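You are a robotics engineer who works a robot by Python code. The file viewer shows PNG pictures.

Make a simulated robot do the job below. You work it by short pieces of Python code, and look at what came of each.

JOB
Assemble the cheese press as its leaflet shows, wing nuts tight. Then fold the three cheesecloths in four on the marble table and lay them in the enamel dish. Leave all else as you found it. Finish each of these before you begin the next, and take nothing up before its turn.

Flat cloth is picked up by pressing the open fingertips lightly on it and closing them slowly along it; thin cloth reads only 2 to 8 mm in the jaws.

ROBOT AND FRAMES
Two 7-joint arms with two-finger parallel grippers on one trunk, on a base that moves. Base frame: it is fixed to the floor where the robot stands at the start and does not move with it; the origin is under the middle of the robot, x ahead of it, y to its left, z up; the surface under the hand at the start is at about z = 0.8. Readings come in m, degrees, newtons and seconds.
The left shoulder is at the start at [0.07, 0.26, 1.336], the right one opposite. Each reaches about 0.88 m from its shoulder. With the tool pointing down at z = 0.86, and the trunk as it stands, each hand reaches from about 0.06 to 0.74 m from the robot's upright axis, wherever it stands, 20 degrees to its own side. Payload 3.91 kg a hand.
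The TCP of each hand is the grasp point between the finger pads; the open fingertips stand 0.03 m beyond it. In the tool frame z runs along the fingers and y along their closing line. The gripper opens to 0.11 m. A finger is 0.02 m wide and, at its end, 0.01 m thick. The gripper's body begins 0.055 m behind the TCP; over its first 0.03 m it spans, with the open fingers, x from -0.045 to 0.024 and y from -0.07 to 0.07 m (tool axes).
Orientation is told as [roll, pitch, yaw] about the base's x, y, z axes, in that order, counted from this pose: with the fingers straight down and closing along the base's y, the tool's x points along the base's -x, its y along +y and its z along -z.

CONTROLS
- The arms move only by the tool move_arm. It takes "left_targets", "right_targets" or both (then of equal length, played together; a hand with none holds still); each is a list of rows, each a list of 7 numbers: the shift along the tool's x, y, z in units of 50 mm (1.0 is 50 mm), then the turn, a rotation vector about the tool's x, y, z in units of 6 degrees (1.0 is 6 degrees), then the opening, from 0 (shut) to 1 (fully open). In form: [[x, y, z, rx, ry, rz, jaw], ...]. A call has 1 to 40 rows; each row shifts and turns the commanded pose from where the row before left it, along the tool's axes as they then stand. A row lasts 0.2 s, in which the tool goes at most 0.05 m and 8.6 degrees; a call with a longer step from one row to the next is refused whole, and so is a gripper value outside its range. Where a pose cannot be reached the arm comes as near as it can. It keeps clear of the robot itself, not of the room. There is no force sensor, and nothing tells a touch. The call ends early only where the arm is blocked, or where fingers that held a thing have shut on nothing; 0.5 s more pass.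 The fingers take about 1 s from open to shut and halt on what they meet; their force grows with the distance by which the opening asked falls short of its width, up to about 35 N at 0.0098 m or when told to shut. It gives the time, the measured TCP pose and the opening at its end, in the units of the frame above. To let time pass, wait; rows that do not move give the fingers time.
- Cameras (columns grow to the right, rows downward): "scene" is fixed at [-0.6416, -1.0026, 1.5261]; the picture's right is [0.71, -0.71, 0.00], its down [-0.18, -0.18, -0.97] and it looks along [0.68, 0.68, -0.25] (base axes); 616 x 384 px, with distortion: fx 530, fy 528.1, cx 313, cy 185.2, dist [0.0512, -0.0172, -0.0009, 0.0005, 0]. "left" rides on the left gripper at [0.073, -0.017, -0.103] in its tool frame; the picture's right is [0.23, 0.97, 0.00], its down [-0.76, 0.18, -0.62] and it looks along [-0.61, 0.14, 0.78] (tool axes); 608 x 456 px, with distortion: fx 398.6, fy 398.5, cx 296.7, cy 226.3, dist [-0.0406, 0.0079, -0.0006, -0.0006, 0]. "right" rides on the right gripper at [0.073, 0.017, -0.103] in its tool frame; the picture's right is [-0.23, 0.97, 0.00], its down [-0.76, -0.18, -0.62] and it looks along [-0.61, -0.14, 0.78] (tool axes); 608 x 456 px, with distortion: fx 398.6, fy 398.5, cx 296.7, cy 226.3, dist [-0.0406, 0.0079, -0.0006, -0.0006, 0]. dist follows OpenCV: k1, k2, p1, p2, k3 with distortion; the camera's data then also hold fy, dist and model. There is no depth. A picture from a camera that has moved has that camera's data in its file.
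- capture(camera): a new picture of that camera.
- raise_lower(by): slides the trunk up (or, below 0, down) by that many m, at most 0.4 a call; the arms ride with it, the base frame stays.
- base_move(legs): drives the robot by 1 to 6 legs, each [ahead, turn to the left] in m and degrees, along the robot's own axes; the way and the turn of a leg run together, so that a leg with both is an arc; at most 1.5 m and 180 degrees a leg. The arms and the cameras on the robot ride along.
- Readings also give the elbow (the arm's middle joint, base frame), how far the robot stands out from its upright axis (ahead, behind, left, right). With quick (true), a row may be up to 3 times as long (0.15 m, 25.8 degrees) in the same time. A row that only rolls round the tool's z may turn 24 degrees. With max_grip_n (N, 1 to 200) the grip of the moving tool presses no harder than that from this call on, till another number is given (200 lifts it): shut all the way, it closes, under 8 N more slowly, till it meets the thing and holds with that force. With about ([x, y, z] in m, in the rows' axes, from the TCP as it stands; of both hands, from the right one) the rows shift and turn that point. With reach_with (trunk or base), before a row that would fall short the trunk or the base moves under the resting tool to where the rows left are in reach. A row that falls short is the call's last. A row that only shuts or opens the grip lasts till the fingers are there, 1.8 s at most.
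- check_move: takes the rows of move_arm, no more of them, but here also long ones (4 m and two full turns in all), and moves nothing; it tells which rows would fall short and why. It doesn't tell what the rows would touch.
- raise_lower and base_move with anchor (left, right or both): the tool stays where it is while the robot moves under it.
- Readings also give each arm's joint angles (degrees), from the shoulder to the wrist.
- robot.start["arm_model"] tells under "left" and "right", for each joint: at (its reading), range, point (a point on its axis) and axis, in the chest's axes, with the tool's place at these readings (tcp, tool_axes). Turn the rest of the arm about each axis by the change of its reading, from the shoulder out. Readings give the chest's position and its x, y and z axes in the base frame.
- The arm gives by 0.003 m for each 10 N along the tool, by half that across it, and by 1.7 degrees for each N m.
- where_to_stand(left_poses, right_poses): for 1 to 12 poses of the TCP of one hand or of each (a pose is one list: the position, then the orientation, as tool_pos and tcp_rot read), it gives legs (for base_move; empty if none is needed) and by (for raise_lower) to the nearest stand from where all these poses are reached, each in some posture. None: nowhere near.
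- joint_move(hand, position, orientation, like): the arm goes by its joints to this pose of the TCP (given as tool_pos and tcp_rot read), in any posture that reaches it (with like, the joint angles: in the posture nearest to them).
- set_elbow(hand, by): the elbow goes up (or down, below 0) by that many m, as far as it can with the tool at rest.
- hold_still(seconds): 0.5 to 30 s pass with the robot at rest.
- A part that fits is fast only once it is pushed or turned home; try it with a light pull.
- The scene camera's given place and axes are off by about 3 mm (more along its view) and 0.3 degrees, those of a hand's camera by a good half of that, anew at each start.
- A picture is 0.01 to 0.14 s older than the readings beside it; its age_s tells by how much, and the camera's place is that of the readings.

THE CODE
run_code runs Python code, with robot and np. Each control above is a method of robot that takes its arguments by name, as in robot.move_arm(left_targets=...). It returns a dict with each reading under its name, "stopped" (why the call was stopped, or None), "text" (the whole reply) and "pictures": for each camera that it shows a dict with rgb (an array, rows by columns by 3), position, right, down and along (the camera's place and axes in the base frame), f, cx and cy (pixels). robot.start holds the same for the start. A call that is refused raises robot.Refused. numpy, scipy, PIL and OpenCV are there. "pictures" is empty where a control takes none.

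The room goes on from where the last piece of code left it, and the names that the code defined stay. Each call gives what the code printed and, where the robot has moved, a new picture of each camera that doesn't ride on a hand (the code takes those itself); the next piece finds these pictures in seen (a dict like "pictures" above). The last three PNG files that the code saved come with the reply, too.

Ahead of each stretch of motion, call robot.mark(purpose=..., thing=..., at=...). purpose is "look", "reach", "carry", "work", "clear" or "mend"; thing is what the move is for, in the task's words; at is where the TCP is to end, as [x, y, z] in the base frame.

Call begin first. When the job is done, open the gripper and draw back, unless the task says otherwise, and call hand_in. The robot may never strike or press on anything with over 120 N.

Request:
begin()

```text
The code runs in /workdir/runs/start0.
t: 0.0
left_tool_pos: [0.3616, 0.3605, 1.4327]
left_tcp_rot: [0.0, -0.1, 0.0]
left_width: 0.1102
left_joint angles: [-4.3, 146.7, 33.3, 112.5, -78.7, 59.3, 139.3]
left_elbow: [0.12, 0.454, 1.658]
right_tool_pos: [0.4512, -0.0751, 1.3946]
right_tcp_rot: [0.1, 0.0, -0.1]
right_width: 0.1102
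right_joint angles: [141.3, 8.4, -104.1, 92.0, -83.6, 50.3, 170.1]
right_elbow: [0.313, -0.285, 1.626]
trunk travel left (down, up): [-0.846, 0.094]
robot x, y, heading: [0.003, 0.0029, -0.0]
stands out: [0.5, 0.28, 0.53, 0.35]
chest position: [0.0002, 0.0002, 1.3357]
chest axes: [[1.0, 0.0, -0.0001], [0.0, 1.0, -0.0001], [0.0001, 0.0001, 1.0]]
at 0 s; pictures: scene
```

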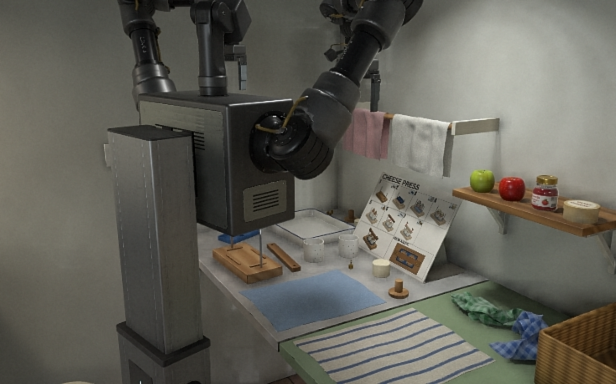

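```python
from PIL import Image
import cv2, json
print(robot.start.keys())
print(json.dumps(robot.start['arm_model'], default=str)[:3000])
def cap(c):
    r=robot.capture(camera=c)
    return r['pictures'][c]
pl=cap('left'); pr=cap('right'); ps=cap('scene')
for n,p in (('left',pl),('right',pr),('scene',ps)):
    print(n,{k:v for k,v in p.items() if k!='rgb'})
Image.fromarray(pl['rgb']).resize((1216,912),Image.LANCZOS).save('l.png')
Image.fromarray(pr['rgb']).resize((1216,912),Image.LANCZOS).save('r.png')
Image.fromarray(ps['rgb'][90:384,180:616]).resize((1308,882),Image.LANCZOS).save('s.png')
```

```text
dict_keys(['stopped', 'text', 't', 'left_tool_pos', 'left_tcp_rot', 'left_width', 'left_joint angles', 'left_elbow', 'right_tool_pos', 'right_tcp_rot', 'right_width', 'right_joint angles', 'right_elbow', 'trunk travel left (down, up)', 'robot x, y, heading', 'stands out', 'chest position', 'chest axes', 'pictures', 'arm_model'])
{"left": {"at": [-4.33, 146.67, 33.32, 112.46, -78.67, 59.33, 139.33], "range": [[-66.0, 170.0], [-23.0, 147.0], [-147.0, 147.0], [2.0, 144.0], [-84.0, 84.0], [-115.0, 115.0], [-172.0, 172.0]], "point": [[0.0698, 0.1876, 0.0001], [0.0698, 0.26, 0.0001], [0.077, 0.3223, 0.0947], [0.1202, 0.4536, 0.3228], [0.3101, 0.3168, 0.3266], [0.3608, 0.3602, 0.2872], [0.361, 0.3602, 0.2322]], "axis": [[0.0, -1.0, -0.0001], [0.9972, 0.0, -0.0753], [-0.0629, -0.5493, -0.8332], [0.5131, 0.6983, -0.4991], [-0.3852, -0.3323, -0.8609], [-0.6512, 0.7589, -0.0016], [-0.0023, 0.0001, 1.0]], "slides": [false, false, false, false, false, false, false], "tcp": [0.3613, 0.3602, 0.0972], "tool_axes": [[-1.0, 0.0006, -0.0023], [0.0006, 1.0, -0.0001], [0.0023, -0.0001, -1.0]]}, "right": {"at": [141.25, 8.36, -104.13, 91.99, -83.63, 50.3, 170.12], "range": [[-66.0, 170.0], [-23.0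, 147.0], [-147.0, 147.0], [2.0, 144.0], [-84.0, 84.0], [-115.0, 115.0], [-172.0, 172.0]], "point": [[0.0698, -0.188, 0.0001], [0.0698, -0.2603, 0.0], [0.1401, -0.2768, 0.0877], [0.3127, -0.2856, 0.2907], [0.3919, -0.0654, 0.2985], [0.4507, -0.0757, 0.249], [0.4507, -0.0757, 0.194]], "axis": [[0.0, -1.0, -0.0001], [0.78, 0.0001, -0.6258], [0.6191, -0.1455, 0.7717], [-0.7342, 0.2414, 0.6346], [0.6284, -0.1122, 0.7697], [0.174, 0.9847, 0.0014], [0.0008, 0.0013, -1.0]], "slides": [false, false, false, false, false, false, false], "tcp": [0.4508, -0.0755, 0.059], "tool_axes": [[-1.0, 0.0025, -0.0008], [0.0025, 1.0, 0.0013], [0.0008, 0.0013, -1.0]]}}
left {'position': array([0.2895, 0.344 , 1.5356]), 'right': array([-2.269e-01,  9.740e-01, -7.000e-04]), 'down': array([0.7607, 0.1776, 0.6244]), 'along': array([ 0.6082,  0.141 , -0.7811]), 'f': 398.6, 'cx': 296.7, 'cy': 226.3, 'fy': 398.5, 'dist': array([-0.0406,  0.0079, -0.0006, -0.0006,  0.    ]), 'model': 'radial', 'age_s': 0.016}
right {'position': array([ 0.3785, -0.0576,  1.4977]), 'right': array([2.297e-01, 9.733e-01, 9.000e-04]), 'down': array([ 0.761 , -0.1802,  0.6232]), 'along': array([ 0.6067, -0.1424, -0.7821]), 'f': 398.6, 'cx': 296.7, 'cy': 226.3, 'fy': 398.5, 'dist': array([-0.0406,  0.0079, -0.0006, -0.0006,  0.    ]), 'model': 'radial', 'age_s': 0.027}
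scene {'position': array([-0.6416, -1.0026,  1.5261]), 'right': array([ 0.7072, -0.707 ,  0.    ]), 'down': array([-0.1767, -0.1767, -0.9683]), 'along': array([ 0.6846,  0.6847, -0.2499]), 'f': 530.0, 'cx': 313.0, 'cy': 185.2, 'fy': 528.1, 'dist': array([ 0.0512, -0.0172, -0.0009,  0.0005,  0.    ]), 'model': 'radial', 'age_s': 0.08}
at 0 s; pictures: l.png, r.png, s.png
```

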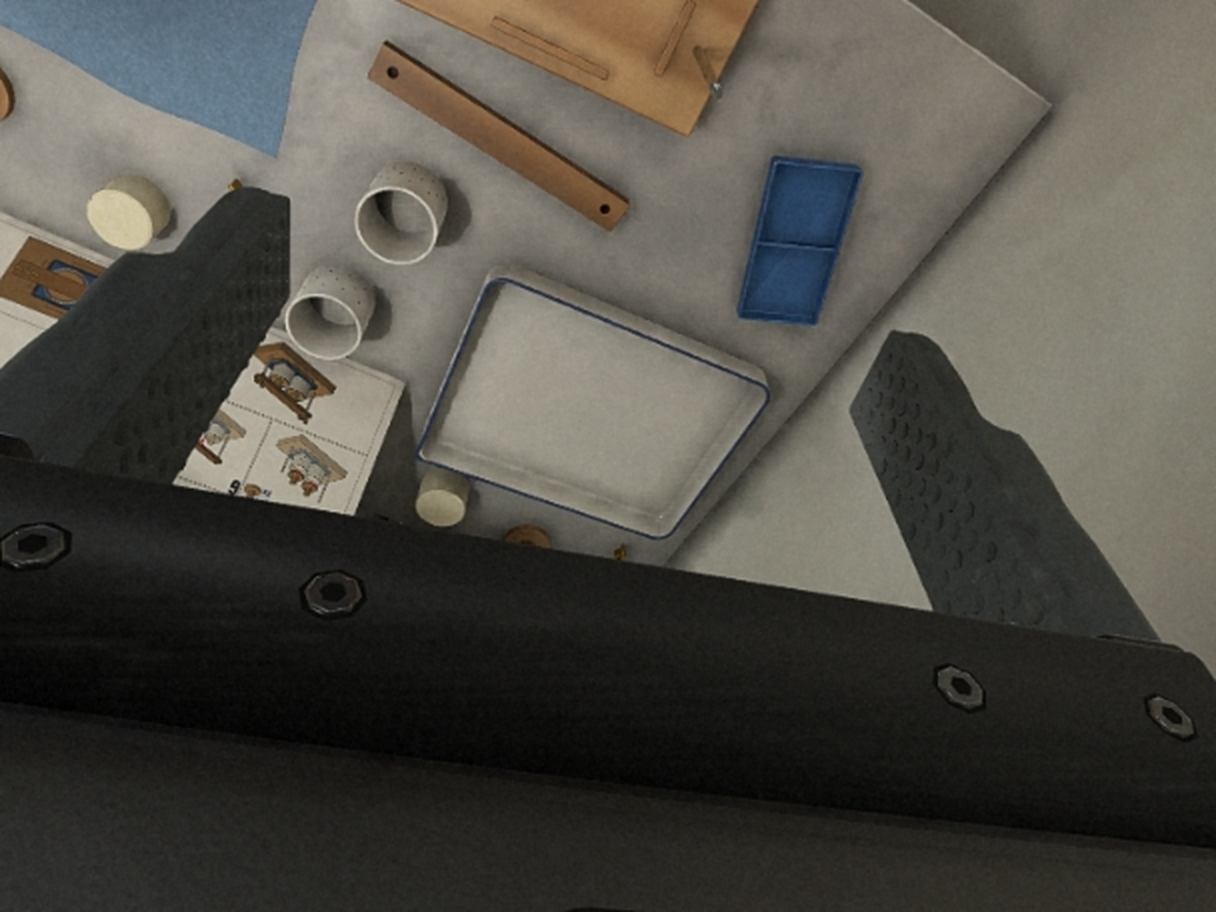

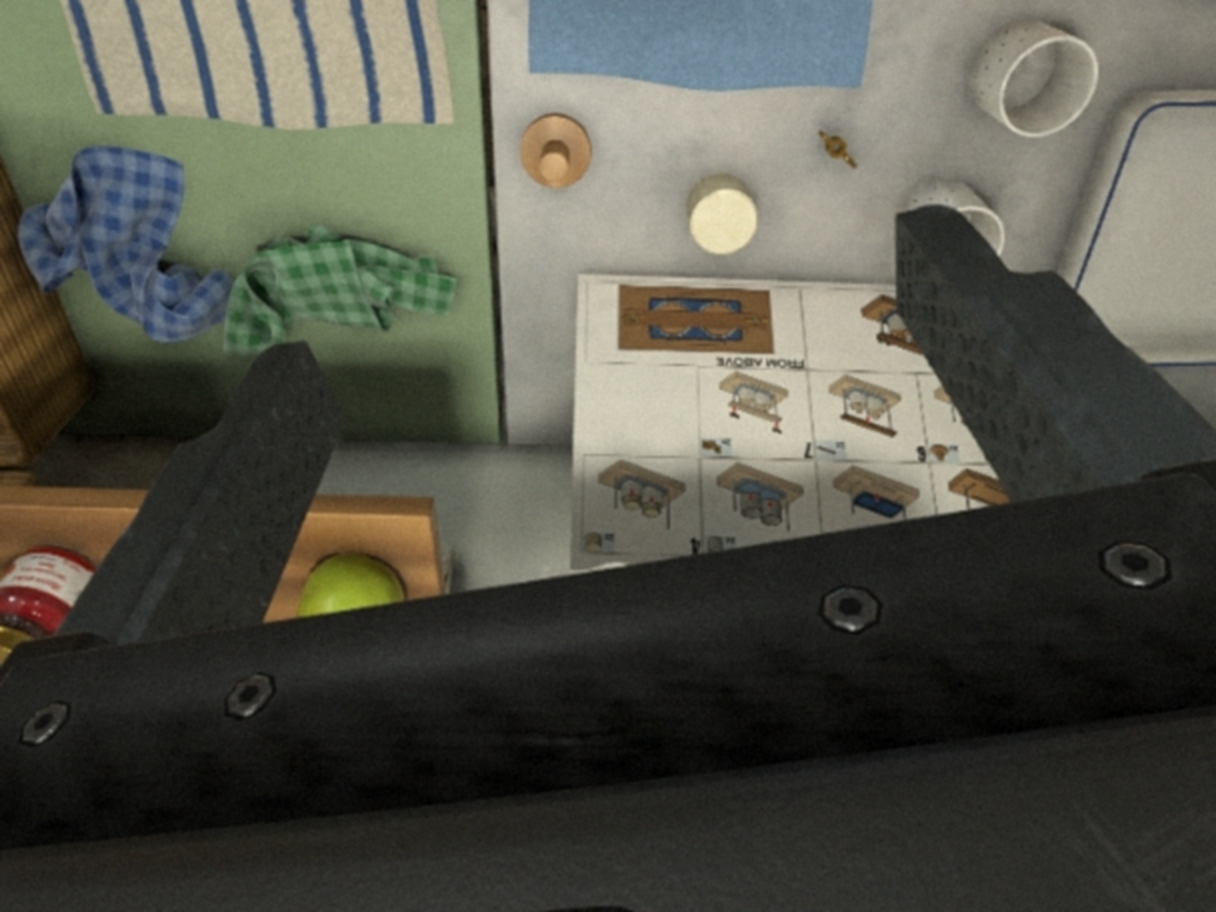

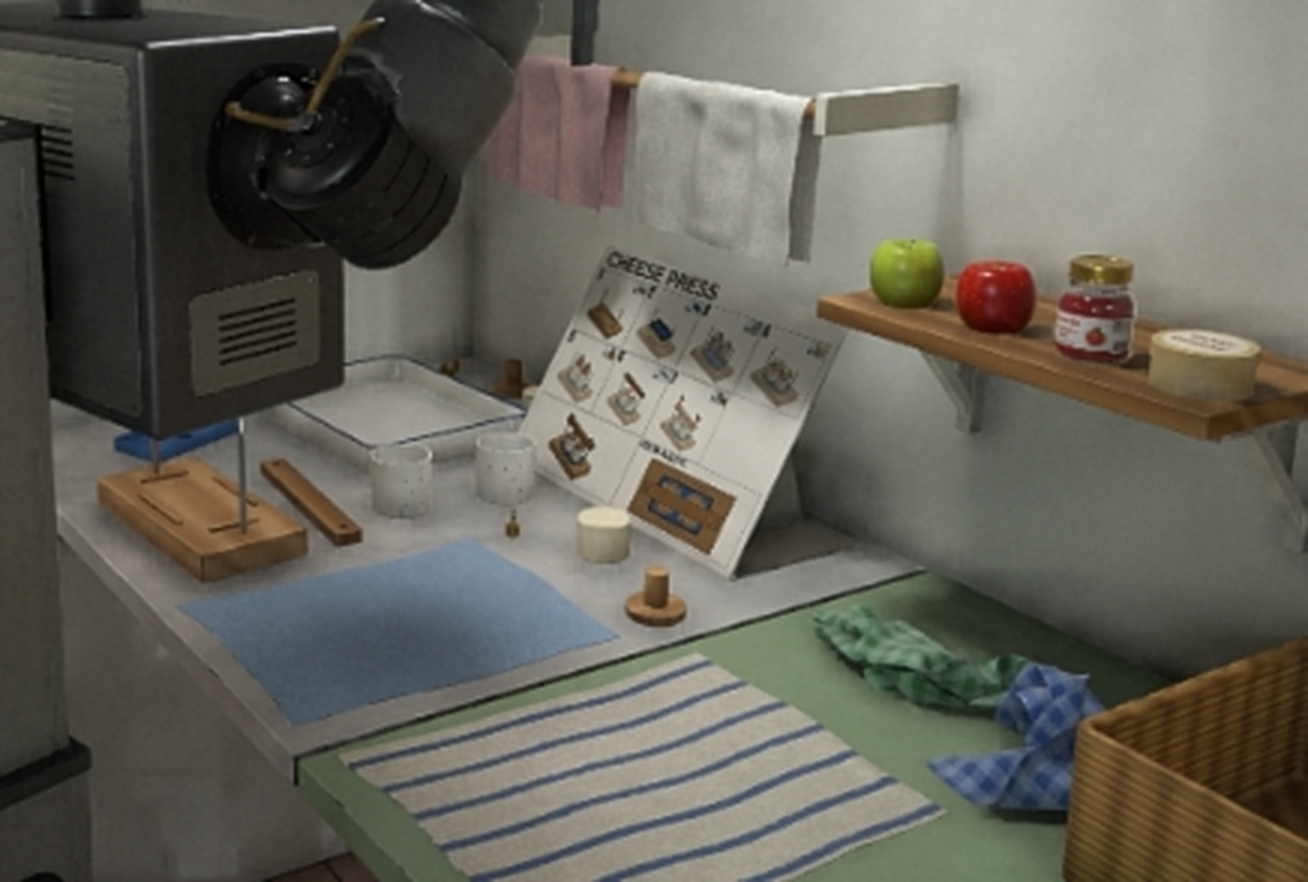

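```python
from scipy.spatial.transform import Rotation as Rot
def KD(p):
    K=np.array([[p['f'],0,p['cx']],[0,p.get('fy',p['f']),p['cy']],[0,0,1.]])
    return K,np.array(p.get('dist',np.zeros(5)),float)
def Rc(p): return np.array([p['right'],p['down'],p['along']],float)
def ray(p,uv):
    K,D=KD(p)
    n=cv2.undistortPointsIter(np.array([[uv]],float),K,D,None,None,(3,50,1e-9))[0,0]
    d=Rc(p).T@np.array([n[0],n[1],1.]); return d/np.linalg.norm(d)
def hit(p,uv,z):
    d=ray(p,uv); o=np.array(p['position']); return o+d*(z-o[2])/d[2]
def proj(p,X):
    X=np.atleast_2d(np.array(X,float)); K,D=KD(p)
    Y=(X-np.array(p['position']))@Rc(p).T
    x=Y[:,0]/Y[:,2]; y=Y[:,1]/Y[:,2]; r2=x*x+y*y
    k=1+D[0]*r2+D[1]*r2**2+D[4]*r2**3
    xd=x*k+2*D[2]*x*y+D[3]*(r2+2*x*x); yd=y*k+D[2]*(r2+2*y*y)+2*D[3]*x*y
    uv=np.stack([K[0,0]*xd+K[0,2],K[1,1]*yd+K[1,2]],1)
    uv[(Y[:,2]<=0)|(r2>2.5)]=-1e4
    return uv
def tri(*obs):
    A=np.zeros((3,3));b=np.zeros(3);L=[]
    for p,uv in obs:
        d=ray(p,uv);o=np.array(p['position']);M=np.eye(3)-np.outer(d,d);A+=M;b+=M@o;L.append((M,o))
    X=np.linalg.solve(A,b)
    return X.round(4),[round(float(np.linalg.norm(M@(X-o))),4) for M,o in L]
def topview(p,z,xr,yr,res=0.001,grid=0.05,name=None):
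    # up = +x, left = +y
    xs=np.arange(xr[1],xr[0],-res); ys=np.arange(yr[1],yr[0],-res)
    Y,X=np.meshgrid(ys,xs)
    uv=proj(p,np.stack([X.ravel(),Y.ravel(),np.full(X.size,z)],1)).astype(np.float32)
    im=cv2.remap(p['rgb'],uv[:,0].reshape(X.shape),uv[:,1].reshape(X.shape),cv2.INTER_CUBIC)
    im=np.ascontiguousarray(im)
    if grid:
        ov=im.copy()
        for x in np.arange(np.ceil(xr[0]/grid)*grid,xr[1],grid):
            r=int(round((xr[1]-x)/res)); cv2.line(ov,(0,r),(im.shape[1],r),(255,255,0),1)
        for y in np.arange(np.ceil(yr[0]/grid)*grid,yr[1],grid):
            c=int(round((yr[1]-y)/res)); cv2.line(ov,(c,0),(c,im.shape[0]),(255,255,0),1)
        im=cv2.addWeighted(im,0.75,ov,0.25,0)
        for x in np.arange(np.ceil(xr[0]/grid)*grid,xr[1],grid):
            r=int(round((xr[1]-x)/res)); cv2.putText(im,'%.2f'%x,(2,r-2),0,0.4,(255,0,0),1)
        for y in np.arange(np.ceil(yr[0]/grid)*grid,yr[1],grid):
            c=int(round((yr[1]-y)/res)); cv2.putText(im,'%.2f'%y,(c+2,12),0,0.4,(255,0,0),1)
    if name: Image.fromarray(im).save(name)
    return im
def crop(p,box,s,name,ticks=True):
    x0,y0,x1,y1=box
    im=np.array(Image.fromarray(p['rgb'][y0:y1,x0:x1]).resize(((x1-x0)*s,(y1-y0)*s),Image.BICUBIC))
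    if ticks:
        st=10 if s>=4 else 20
        for x in range((x0//st+1)*st,x1,st):
            c=int((x-x0+0.5)*s); cv2.line(im,(c,0),(c,6),(255,255,0),1); cv2.putText(im,str(x),(c-10,18),0,0.35,(255,255,0),1)
        for y in range((y0//st+1)*st,y1,st):
            c=int((y-y0+0.5)*s); cv2.line(im,(0,c),(6,c),(255,255,0),1); cv2.putText(im,str(y),(8,c+4),0,0.35,(255,255,0),1)
    Image.fromarray(im).save(name)
P0=dict(l=pl,r=pr,s=ps)
# blue cloth far-left corner
print(tri((pl,(138,78)),(pr,(430.5,43)),(ps,(180+469/3,90+538/3))))
print(tri((pr,(264,35.5)),(ps,(180+619/3,90+637/3))))
print('curd top',tri((pl,(60,109.5)),(pr,(361,110.5)),(ps,(180+603/3,90+517/3))))
print('mould top',tri((pl,(198,112.5)),(pr,(524.5,43)),(ps,(180+401/3,90+453/3))))
topview(pl,0.8,(0.1,0.95),(-0.25,0.85),name='l.png');topview(pr,0.8,(0.1,0.95),(-0.7,0.5),name='r.png');_=topview(ps,0.8,(0.1,0.95),(-0.6,0.8),name='s.png')
```

```text
(array([0.5895, 0.1168, 0.804 ]), [0.0026, 0.0033, 0.0011])
(array([ 0.5205, -0.1452,  0.8002]), [0.0002, 0.0002])
curd top (array([ 0.6624, -0.0126,  0.8452]), [0.0021, 0.0018, 0.0007])
mould top (array([0.6014, 0.2388, 0.8696]), [0.0021, 0.0022, 0.0012])
at 0 s; pictures: l.png, r.png, s.png
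```

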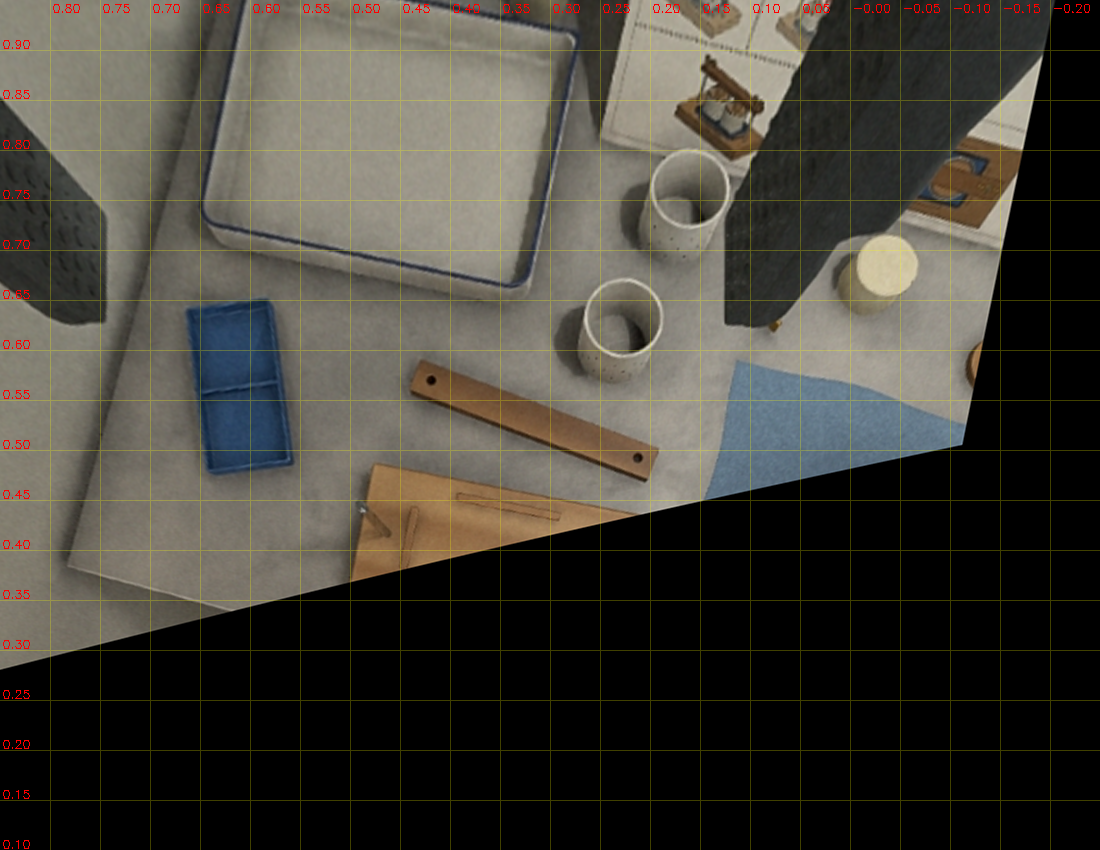

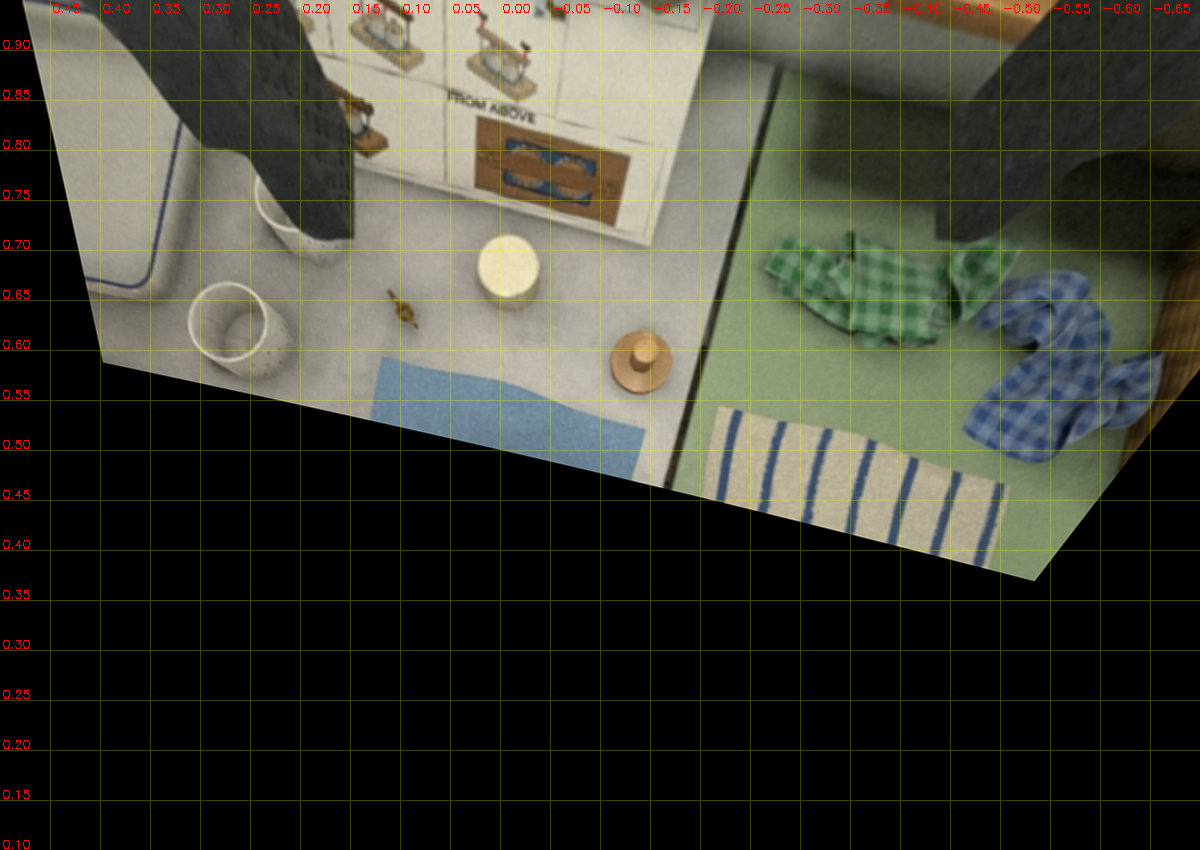

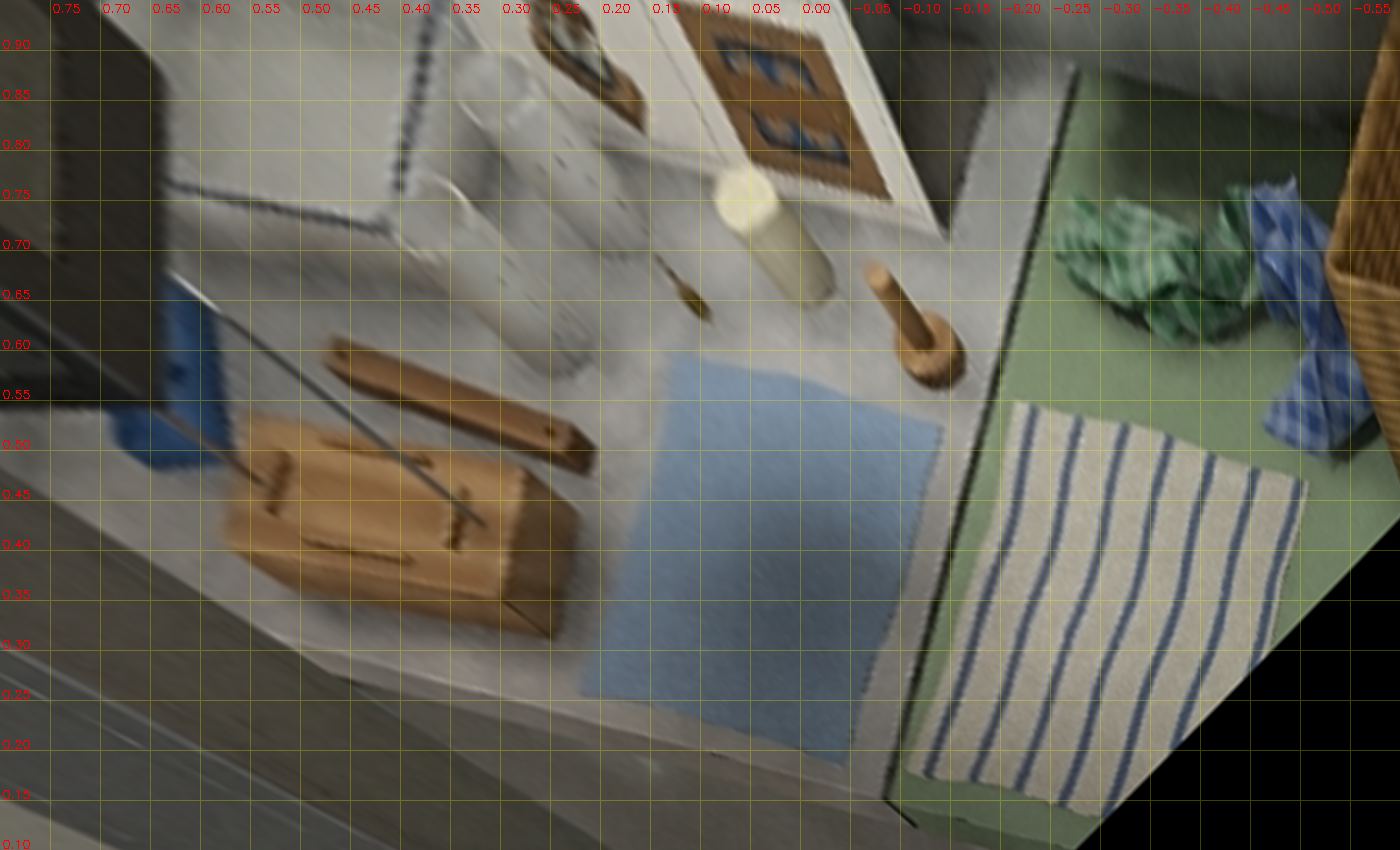

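```python
Image.fromarray(ps['rgb']).resize((1540,960),Image.LANCZOS).save('s.png')
crop(ps,(345,160,470,290),8,'l.png')
crop(pr,(280,130,520,300),5,'r.png')
print('dish far curd',hit(pl,(220,252),0.845),'follower',hit(pl,(264,272),0.81),'nut',hit(pl,(310.5,276),0.81))
print('rail', tri((pr,(303,283)),(ps,(180+800/3,90+130/3))))
for uv in [(180+610/3,90+247/3),(180+848/3,90+335/3),(180+732/3,90+577/3)]:
    print(ray(ps,uv))
print(tri((pr,(290,138)),(ps,(180+732/3,90+577/3))))
```

```text
dish far curd [0.94322417 0.31117341 0.845     ] follower [1.01998825 0.42728964 0.81      ] nut [1.00697081 0.54721113 0.81      ]
rail (array([ 0.698 , -0.1539,  1.25  ]), [0.0556, 0.0556])
[ 0.77564131  0.58996441 -0.2243269 ]
[ 0.844799    0.46228105 -0.26946406]
[ 0.7705875   0.48641143 -0.41182377]
(array([ 0.7075, -0.1487,  0.8036]), [0.0021, 0.0021])
at 0 s; pictures: s.png, l.png, r.png
```

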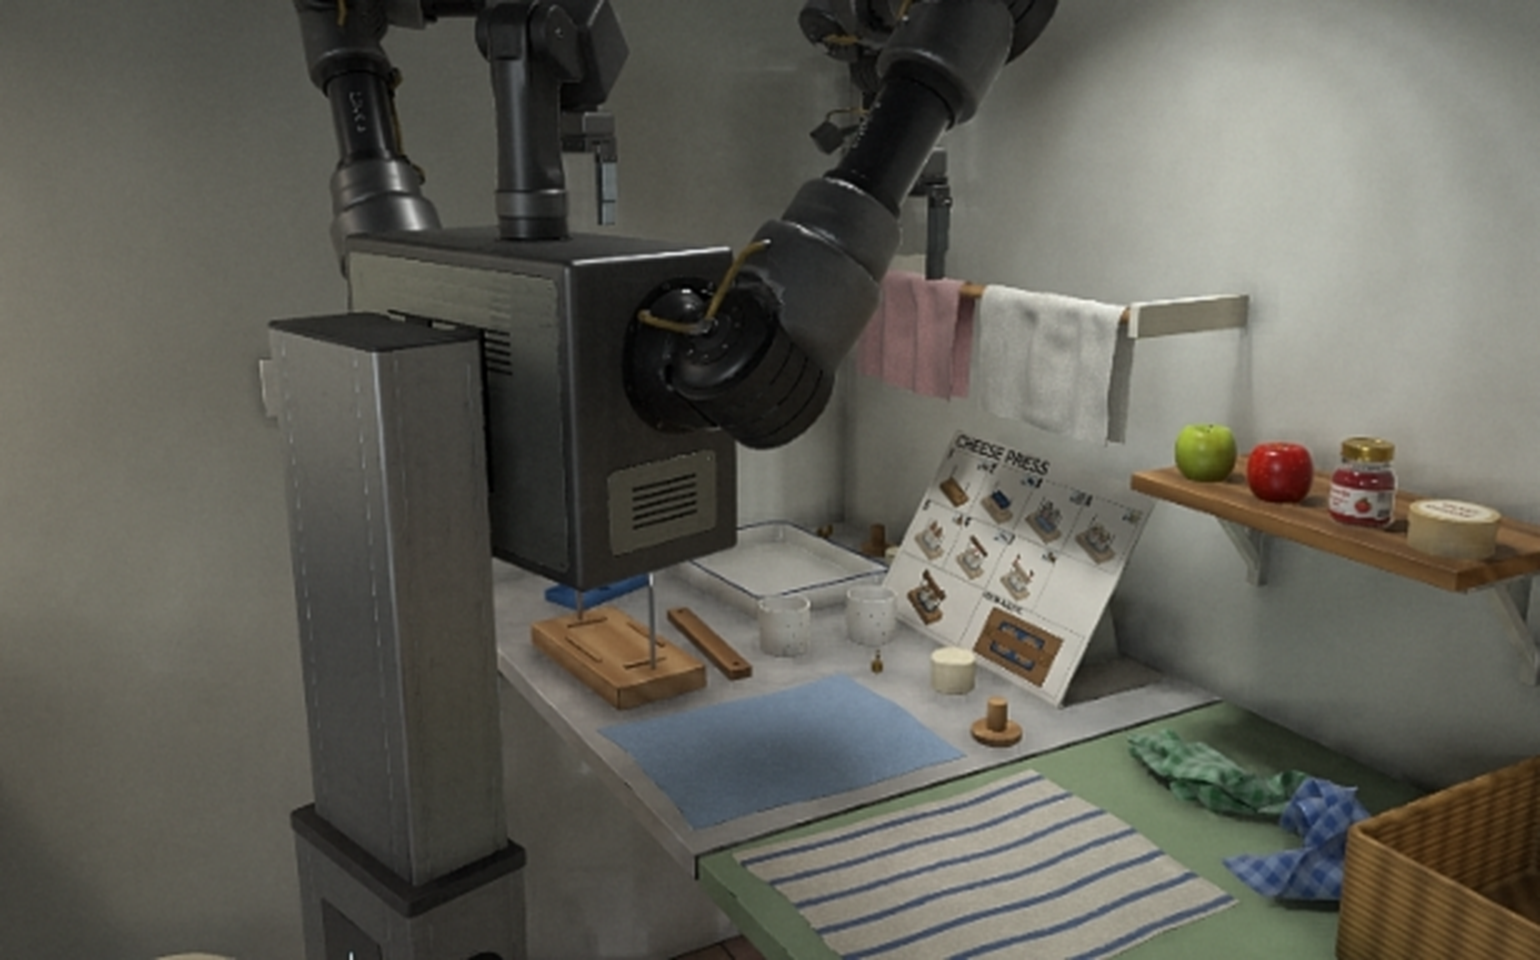

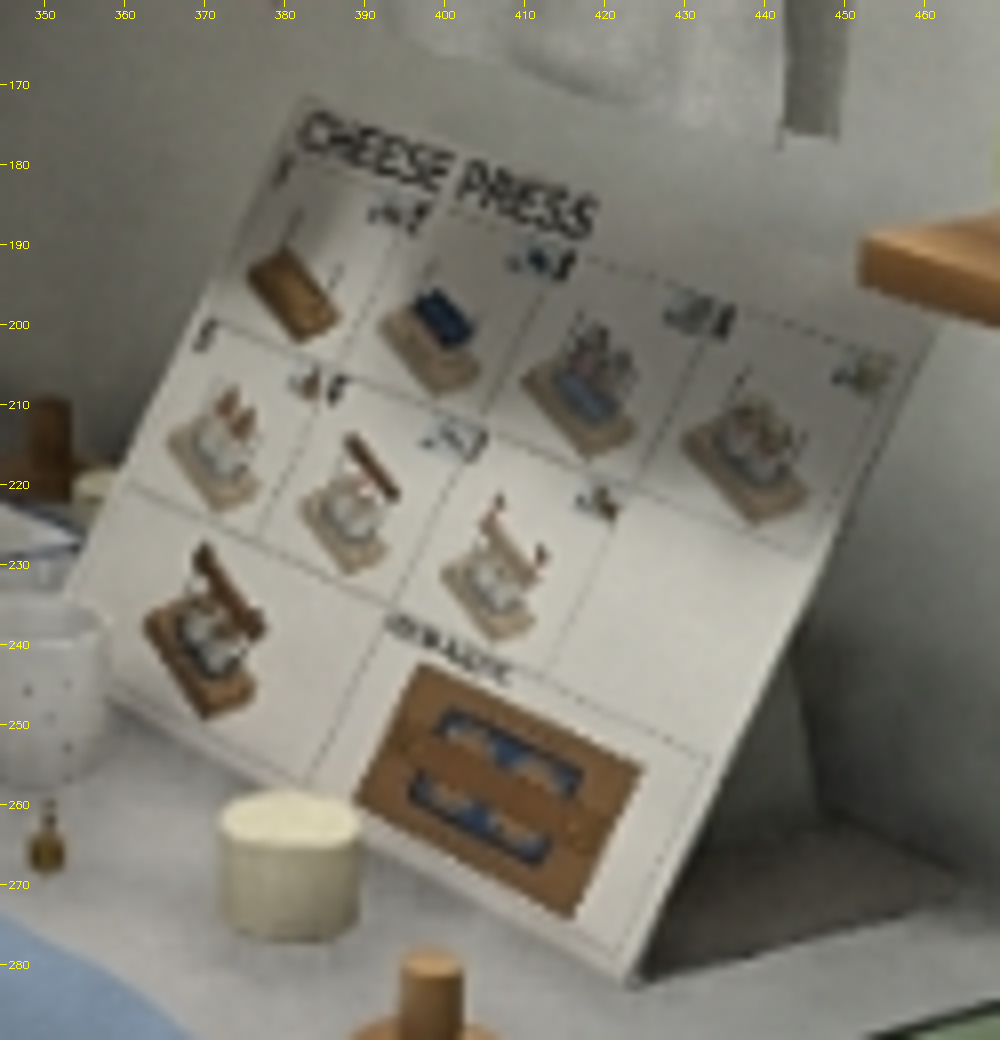

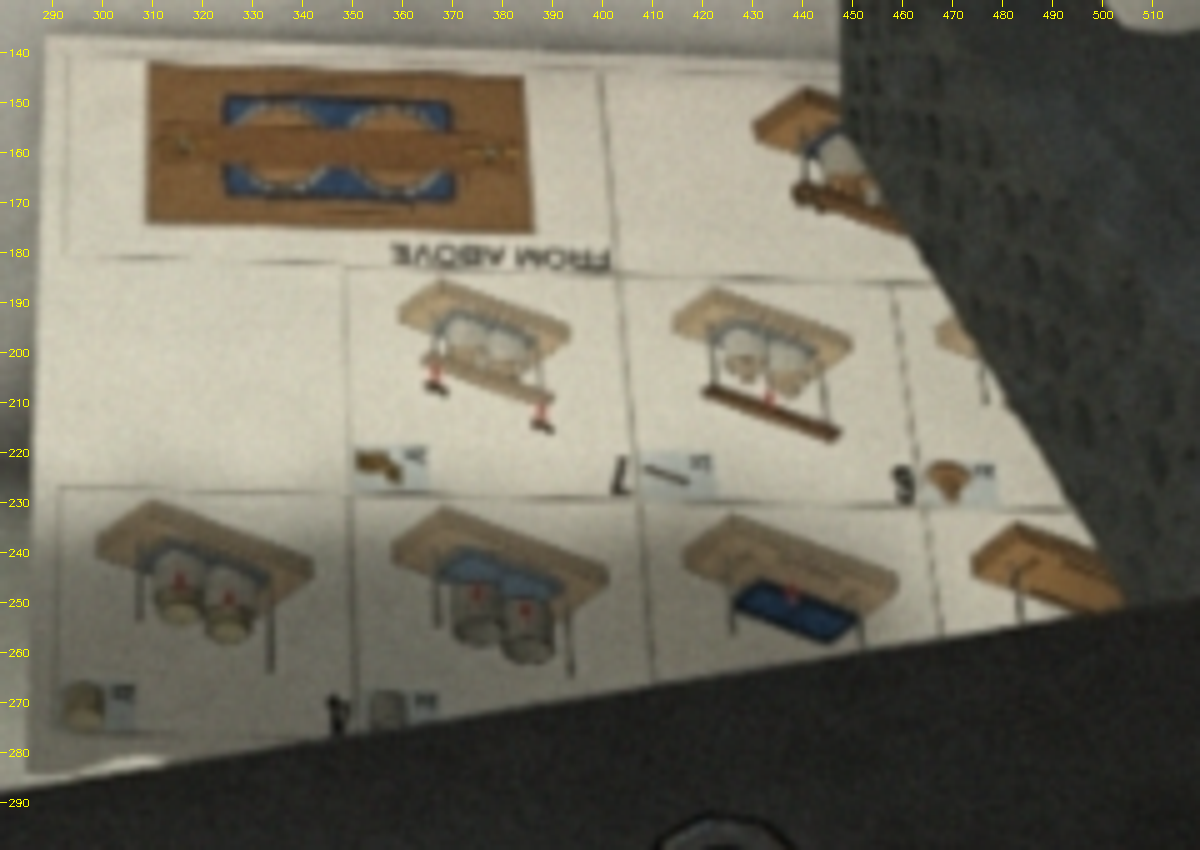

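```python
from scipy.optimize import least_squares
TA=np.radians(-15.0); TO=np.array([0.15,-0.085])
U=np.array([np.cos(TA),np.sin(TA)]); V=np.array([-np.sin(TA),np.cos(TA)])
def T(u,v,z=0.8): q=TO+u*U+v*V; return np.array([q[0],q[1],z])
def uvz(X): d=np.array(X[:2])-TO; return np.array([d@U,d@V,X[2]]).round(4)
def hitplane(p,uv,n,d0):
    d=ray(p,uv);o=np.array(p['position']);n=np.array(n,float); return o+d*(d0-n@o)/(n@d)
S=lambda x,y:((x+0.5)/2.5-0.5,(y+0.5)/2.5-0.5)
def sym(a,b,c):
    f=lambda z:hit(ps,a,z[0])[1]+hit(ps,b,z[0])[1]
    z=least_squares(f,[1.0]).x[0]; return [hit(ps,q,z).round(3) for q in (a,b,c)]
print('collar',sym(S(291,812),S(412,893),S(526,845)))
print('col top',sym(S(269,321),S(380,351),S(482,337)))
print('chest top',sym(S(347,238),S(572,264),S(730,248)))
Xc=sym(S(347,238),S(572,264),S(730,248))[1]
print('chest bottom',hitplane(ps,S(582,590),[0,1,0],Xc[1]),hitplane(ps,S(737,545),[0,1,0],Xc[1]))
print('table corners',uvz(hit(ps,S(695,857),0.8)),uvz(hit(ps,S(1222,699),0.8)),uvz(hit(ps,S(843,521),0.8)),uvz(hit(pl,(525,52),0.8)),uvz(hit(pr,(252,222),0.8)))
nU=[U[0],U[1],0]; nV=[V[0],V[1],0]
B=hitplane(ps,S(1247,312),nU,0.765+U@TO); print('bracket at wall',uvz(B))
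print('bracket front',uvz(hitplane(ps,S(1133,320),nV,V@B[:2])))
print('beige thing',[uvz(hit(ps,S(195,957),z)) for z in (0.3,0.45,0.6,0.75)])
print('floor edge',uvz(hit(ps,S(745,937),0)),uvz(hit(ps,S(680,957),0)))
print('wing',uvz(hit(pl,(310.5,276),0.81)))
crop(ps,(40,280,340,384),5,'s.png'); crop(ps,(325,90,510,190),7,'l.png'); crop(pl,(190,220,350,295),8,'r.png')
```

```text
collar [array([-0.179,  0.099,  0.909]), array([-0.169, -0.099,  0.909]), array([-0.061, -0.103,  0.909])]
col top [array([-0.154,  0.102,  1.361]), array([-0.163, -0.102,  1.361]), array([-0.073, -0.097,  1.361])]
chest top [array([-0.045,  0.165,  1.421]), array([-0.033, -0.165,  1.421]), array([ 0.145, -0.151,  1.421])]
chest bottom [-0.03595618 -0.165       1.15607684] [ 0.13668875 -0.165       1.15498168]
table corners [-7.e-04  2.e-04  8.e-01] [0.7595 0.0044 0.8   ] [0.7607 0.9154 0.8   ] [0.0017 0.8982 0.8   ] [0.76   0.0034 0.8   ]
bracket at wall [0.765  0.0236 1.3006]
bracket front [0.5792 0.0236 1.3049]
beige thing [array([-0.4088,  0.8837,  0.3   ]), array([-0.4233,  0.6421,  0.45  ]), array([-0.4378,  0.4005,  0.6   ]), array([-0.4522,  0.1589,  0.75  ])]
floor edge [0.5359 0.898  0.    ] [0.4006 0.9041 0.    ]
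wing [0.6641 0.8325 0.81  ]
at 0 s; pictures: s.png, l.png, r.png
```

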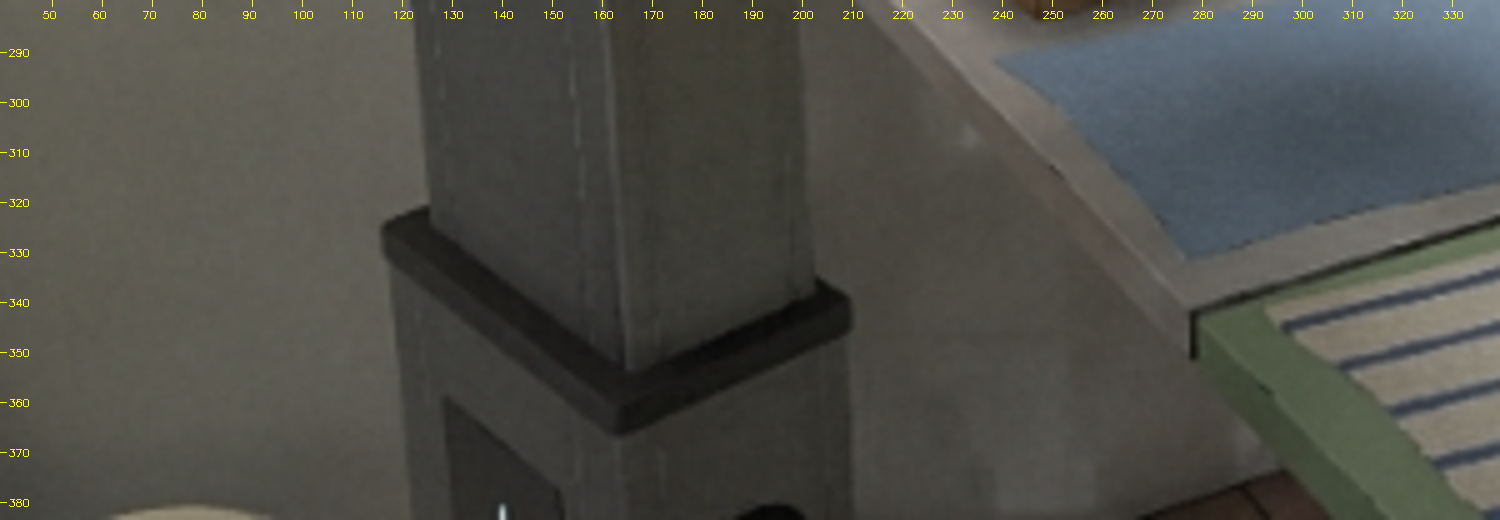

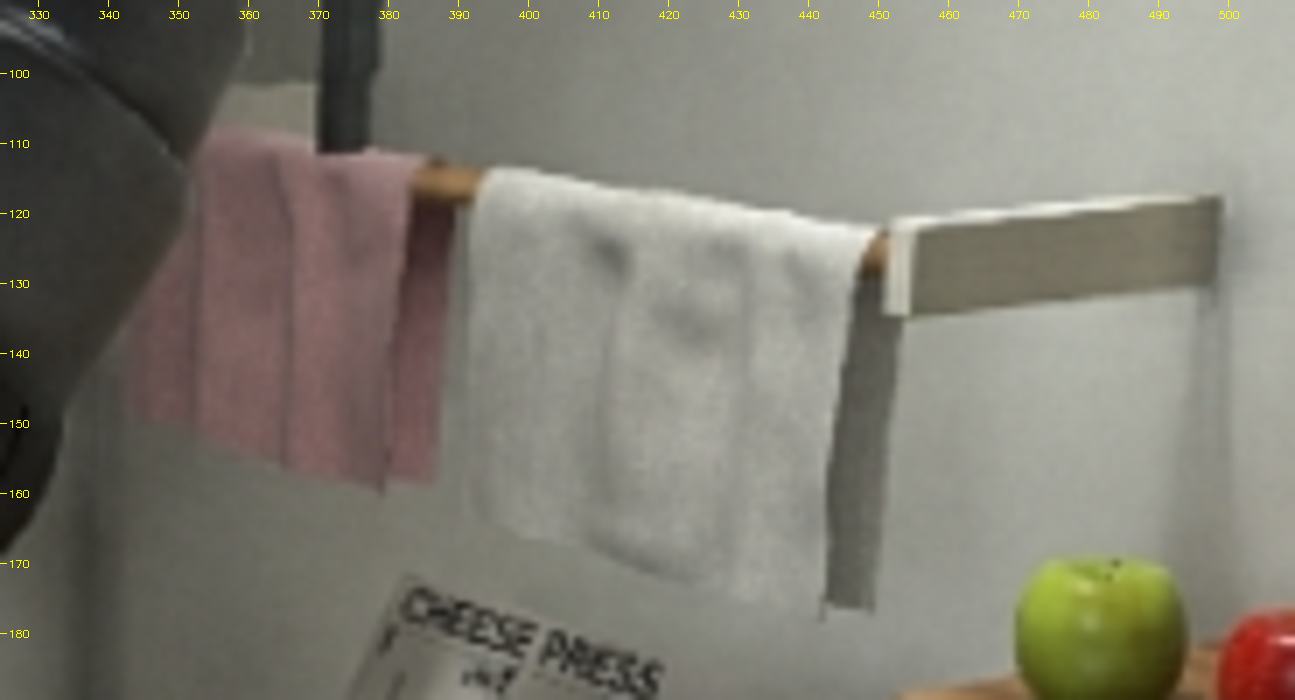

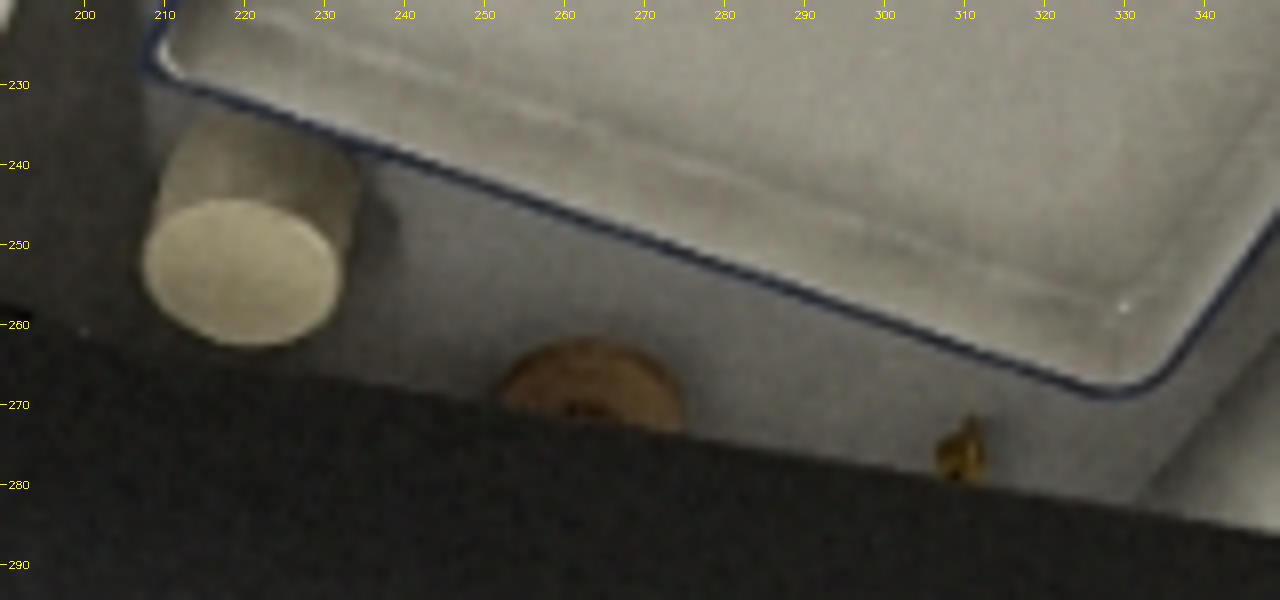

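```python
AM=robot.start['arm_model']
R0=np.diag([-1.,1,-1])
def RPY(r,p,y): return Rot.from_euler('xyz',[r,p,y],degrees=True).as_matrix()@R0
def toRPY(R): return Rot.from_matrix(R@R0.T).as_euler('xyz',degrees=True)
def rod(w,t):
    K=np.array([[0,-w[2],w[1]],[w[2],0,-w[0]],[-w[1],w[0],0]]); return np.eye(3)+np.sin(t)*K+(1-np.cos(t))*K@K
AR={}
for h in AM:
    m=AM[h]; ax=np.array(m['axis']); ax/=np.linalg.norm(ax,axis=1)[:,None]
    AR[h]=dict(at=np.array(m['at']),ax=ax,pt=np.array(m['point']),tcp=np.array(m['tcp']),R=Rot.from_matrix(np.array(m['tool_axes']).T).as_matrix(),rg=np.array(m['range']))
def fk(h,q):
    a=AR[h]; R=np.eye(3); t=np.zeros(3); pts=[]; axs=[]
    for i in range(7):
        pts.append(R@a['pt'][i]+t); axs.append(R@a['ax'][i])
        Ri=rod(a['ax'][i],np.radians(q[i]-a['at'][i])); ti=a['pt'][i]-Ri@a['pt'][i]
        t=R@ti+t; R=R@Ri
    return R@a['tcp']+t,R@a['R'],np.array(pts),np.array(axs)
def ik(h,p,R,q0,wq=0.0,margin=3,it=80):
    a=AR[h]; q=np.array(q0,float); lo=a['rg'][:,0]+margin; hi=a['rg'][:,1]-margin; q=np.clip(q,lo,hi)
    for k in range(it):
        x,Rr,pts,axs=fk(h,q)
        e=np.r_[p-x,0.2*Rot.from_matrix(R@Rr.T).as_rotvec()]
        if np.linalg.norm(e)<2e-4: break
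        J=np.vstack([np.cross(axs,x-pts).T,0.2*axs.T])
        for _ in range(3):
            dq=J.T@np.linalg.solve(J@J.T+1e-4*np.eye(6),e)
            bad=((q<=lo)&(dq<0))|((q>=hi)&(dq>0))
            if not bad.any(): break
            J[:,bad]=0
        dq=np.degrees(dq); dq*=min(1,15/(np.abs(dq).max()+1e-9)); q=np.clip(q+dq,lo,hi)
    return q,np.linalg.norm(e)
def Rz(d): return rod([0,0,1],np.radians(d))
def ikw(h,p,R,stand,q0,**k):
    # stand = x,y,heading,chest z
    c=np.array([stand[0],stand[1],stand[3]]); Q=Rz(stand[2])
    q,e=ik(h,Q.T@(np.array(p)-c),Q.T@R,q0,**k)
    return q,e,fk(h,q)[2]@Q.T+c
for h in ('left','right'):
    for q in ([0,0,0,0,0,0,0],[0,0,0,90,0,0,0],[90,0,0,2,0,0,0],[30,60,0,90,0,0,0]):
        x,R,pts,axs=fk(h,q); print(h,q,x.round(3),R[:,2].round(2),R[:,0].round(2),'el',pts[3].round(3),'wr',pts[5].round(3))
rng=np.random.default_rng(0)
def sols(h,p,R,stand,n=25):
    out=[]
    for i in range(n):
        rg=AR[h]['rg']; q,e,pts=ikw(h,p,R,stand,rng.uniform(rg[:,0],rg[:,1]))
        if e<1e-3: out.append((q,pts))
    return out
for q,pts in sols('left',[0.40,0.365,0.88],RPY(0,0,0),(0,0,0,1.25)): print(q.round(0),pts[3].round(2))
```

```text
left [0, 0, 0, 0, 0, 0, 0] [ 0.07   0.26  -0.878] [ 0.  0. -1.] [-1.  0. -0.] el [ 0.101  0.26  -0.378] wr [ 0.07   0.26  -0.688]
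left [0, 0, 0, 90, 0, 0, 0] [ 0.6    0.26  -0.409] [1. 0. 0.] [ 0.  0. -1.] el [ 0.101  0.26  -0.378] wr [ 0.41   0.26  -0.409]
left [90, 0, 0, 2, 0, 0, 0] [0.949 0.26  0.018] [1.   0.   0.04] [ 0.04  0.   -1.  ] el [0.448 0.26  0.031] wr [0.759 0.26  0.011]
left [30, 60, 0, 90, 0, 0, 0] [0.632 0.615 0.088] [0.87 0.   0.5 ] [ 0.25  0.87 -0.43] el [ 0.191  0.588 -0.148] wr [ 0.467  0.615 -0.007]
right [0, 0, 0, 0, 0, 0, 0] [ 0.07  -0.26  -0.878] [ 0.  0. -1.] [-1.  0. -0.] el [ 0.101 -0.26  -0.378] wr [ 0.07  -0.26  -0.688]
right [0, 0, 0, 90, 0, 0, 0] [ 0.6   -0.26  -0.409] [1. 0. 0.] [ 0.  0. -1.] el [ 0.101 -0.26  -0.378] wr [ 0.41  -0.26  -0.409]
right [90, 0, 0, 2, 0, 0, 0] [ 0.949 -0.26   0.018] [1.   0.   0.03] [ 0.03  0.   -1.  ] el [ 0.448 -0.26   0.031] wr [ 0.759 -0.26   0.011]
right [30, 60, 0, 90, 0, 0, 0] [ 0.632 -0.615  0.088] [ 0.87 -0.    0.5 ] [ 0.25 -0.87 -0.43] el [ 0.191 -0.588 -0.148] wr [ 0.467 -0.615 -0.007]
[107.  -7. 144. 122.  37.  -9. 168.] [0.44 0.23 1.33]
[106.  -8. 143. 122.  38.  -9. 168.] [0.44 0.23 1.33]
[104. -10. 139. 122.  43. -10. 169.] [0.44 0.21 1.32]
[ 106.   48. -143.  122.  -49.  -10.  155.] [0.33 0.53 1.3 ]
[107.  -7. 144. 122.  37.  -9. 168.] [0.44 0.23 1.33]
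at 0 s; pictures: none, as the robot has not moved
```

```python
def swivel_sols(h,p,R,stand,n=60):
    out=[]
    rg=AR[h]['rg']
    for i in range(n):
        q0=rng.uniform(rg[:,0],rg[:,1]); q0[0]=rng.uniform(-50,110); q0[1]=rng.uniform(-10,100); q0[3]=90; q0[4]*=0.5; q0[5]=rng.choice([-60,60])
        q,e,pts=ikw(h,p,R,stand,q0,it=50)
        if e<1e-3 and all(np.abs(q-o[0]).max()>18 for o in out): out.append((q,pts))
    return sorted(out,key=lambda o:o[1][3][2])
st=T(-0.17,0.38); stand=(st[0],st[1],-15,1.38)
for name,h,p,R,s in [('L press yaw-101','left',T(0.125,0.54,0.92),RPY(0,0,-101),stand),('L press yaw-15','left',T(0.125,0.54,0.92),RPY(0,0,-15),stand),
   ('R press yaw79','right',T(0.125,0.46,0.92),RPY(0,0,79),stand),('L tray','left',T(0.22,0.78,0.835),RPY(0,0,7),stand),
   ('L far nut','left',T(0.664,0.832,0.835),RPY(0,0,75),(*T(0.02,0.40)[:2],-15,1.25)),('L far curd','left',T(0.66,0.59,0.86),RPY(0,-25,-15),(*T(0.0,0.38)[:2],-15,1.33))]:
    print(name)
    for q,pts in swivel_sols(h,p,R,s): print('   ',q.round(0),'elbow',uvz(pts[3]).round(2))
r=robot.check_move(left_targets=[[0,0,0,0,40/6,0,1]]); print(r)
```

```text
L press yaw-101
    [  67.   21. -111.  126.  -79.  -35.  110.] elbow [0.23 0.75 1.23]
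    [  79.   14. -129.  127.  -60.  -33.  112.] elbow [0.26 0.71 1.29]
L press yaw-15
    [  72.   18. -119.  126.  -72.  -34. -163.] elbow [0.24 0.73 1.25]
    [  87.    5. -144.  127.  -43.  -32. -161.] elbow [0.28 0.66 1.33]
R press yaw79
    [  76.  -20. -119.   96.  -67.  -16.  112.] elbow [0.23 0.27 1.28]
L tray
    [   0.    3.   17.   98.   16. -100.  -11.] elbow [-0.07  0.67  1.  ]
    [   1.    6.   10.   97.   35. -101.  -22.] elbow [-0.07  0.69  1.  ]
    [   5.   -4.   38.   97.  -36. -101.   20.] elbow [-0.04  0.63  1.01]
    [   3.   12.   -2.   94.   64. -104.  -39.] elbow [-0.05  0.72  1.01]
    [  16.   -7.   58.   90.  -81. -108.   46.] elbow [0.02 0.62 1.02]
    [  48.  -18.   84.   91.   80.  -40. -135.] elbow [0.18 0.55 1.14]
    [ 27.  51. -51.  92. -74. -35. 135.] elbow [0.04 0.92 1.16]
    [ 39.  54. -72.  93. -64. -29. 140.] elbow [0.06 0.93 1.2 ]
    [  60.   54. -107.   96.  -50.  -21.  149.] elbow [0.11 0.93 1.25]
    [  72.   50. -127.   97.  -40.  -17.  155.] elbow [0.14 0.91 1.28]
    [  79.   -4.  142.   97.   39.  -17. -159.] elbow [0.27 0.64 1.28]
L far nut
    [  44.   12.    9.   54.   10. -100.   65.] elbow [0.37 0.74 1.  ]
    [ 44.  12.  16.  53. -19. -99.  88.] elbow [0.37 0.75 1.01]
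    [ 48.  15.  19.  45. -46. -97. 112.] elbow [0.38 0.77 1.03]
    [ 55.  21.   8.  31. -66. -85. 134.] elbow [0.4  0.8  1.07]
    [ 73.  10.  54.   5.  72. -39.  -3.] elbow [0.45 0.75 1.16]
    [ 72.  22. -45.   5. -73. -38. 150.] elbow [0.44 0.78 1.16]
    [ 78.  11. 111.  18.  72.  13. -34.] elbow [0.44 0.76 1.16]
    [  80.   25. -116.   31.  -66.   20. -167.] elbow [0.44 0.79 1.18]
    [ 87.   8. 141.  45.  48.  31. -67.] elbow [0.46 0.73 1.21]
    [  88.   25. -144.   46.  -44.   33. -143.] elbow [0.44 0.8  1.21]
L far curd
    [ 28.  -3.  -7.  72.  11. -75.  -4.] elbow [0.27 0.61 1.01]
    [ 28.   2. -10.  72. -10. -75.  20.] elbow [0.28 0.65 1.01]
    [ 29. -10.  -0.  70.  33. -71. -31.] elbow [0.28 0.57 1.02]
    [ 31.   8. -15.  70. -31. -72.  44.] elbow [0.29 0.68 1.02]
    [ 35. -20.  17.  66.  50. -61. -60.] elbow [0.3  0.52 1.05]
    [ 40.  16. -33.  66. -49. -62.  76.] elbow [0.33 0.73 1.06]
    [ 48.  20. -51.  65. -54. -51.  93.] elbow [0.35 0.75 1.1 ]
    [ 62.  23. -83.  66. -51. -35. 117.] elbow [0.39 0.76 1.17]
    [  73.   21. -107.   68.  -44.  -24.  132.] elbow [0.41 0.75 1.22]
    [  86.   12. -142.   71.  -28.  -11.  157.] elbow [0.44 0.7  1.28]
{'stopped': None, 'text': 'left hand would fall short: row 1 (row 1: joint 2, 5 at its end (1 is at the shoulder); short by 0.001 m and 37.0 degrees; the last pose is in reach with the trunk moved by 0.05 m; with reach_with the robot looks for a place from which the rows are in reach)', 'left hand would fall short': 'row 1 (row 1: joint 2, 5 at its end (1 is at the shoulder); short by 0.001 m and 37.0 degrees; the last pose is in reach with the trunk moved by 0.05 m; with reach_with the robot looks for a place from which the rows are in reach)', 'pictures': {}}
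at 0 s; pictures: scene
```

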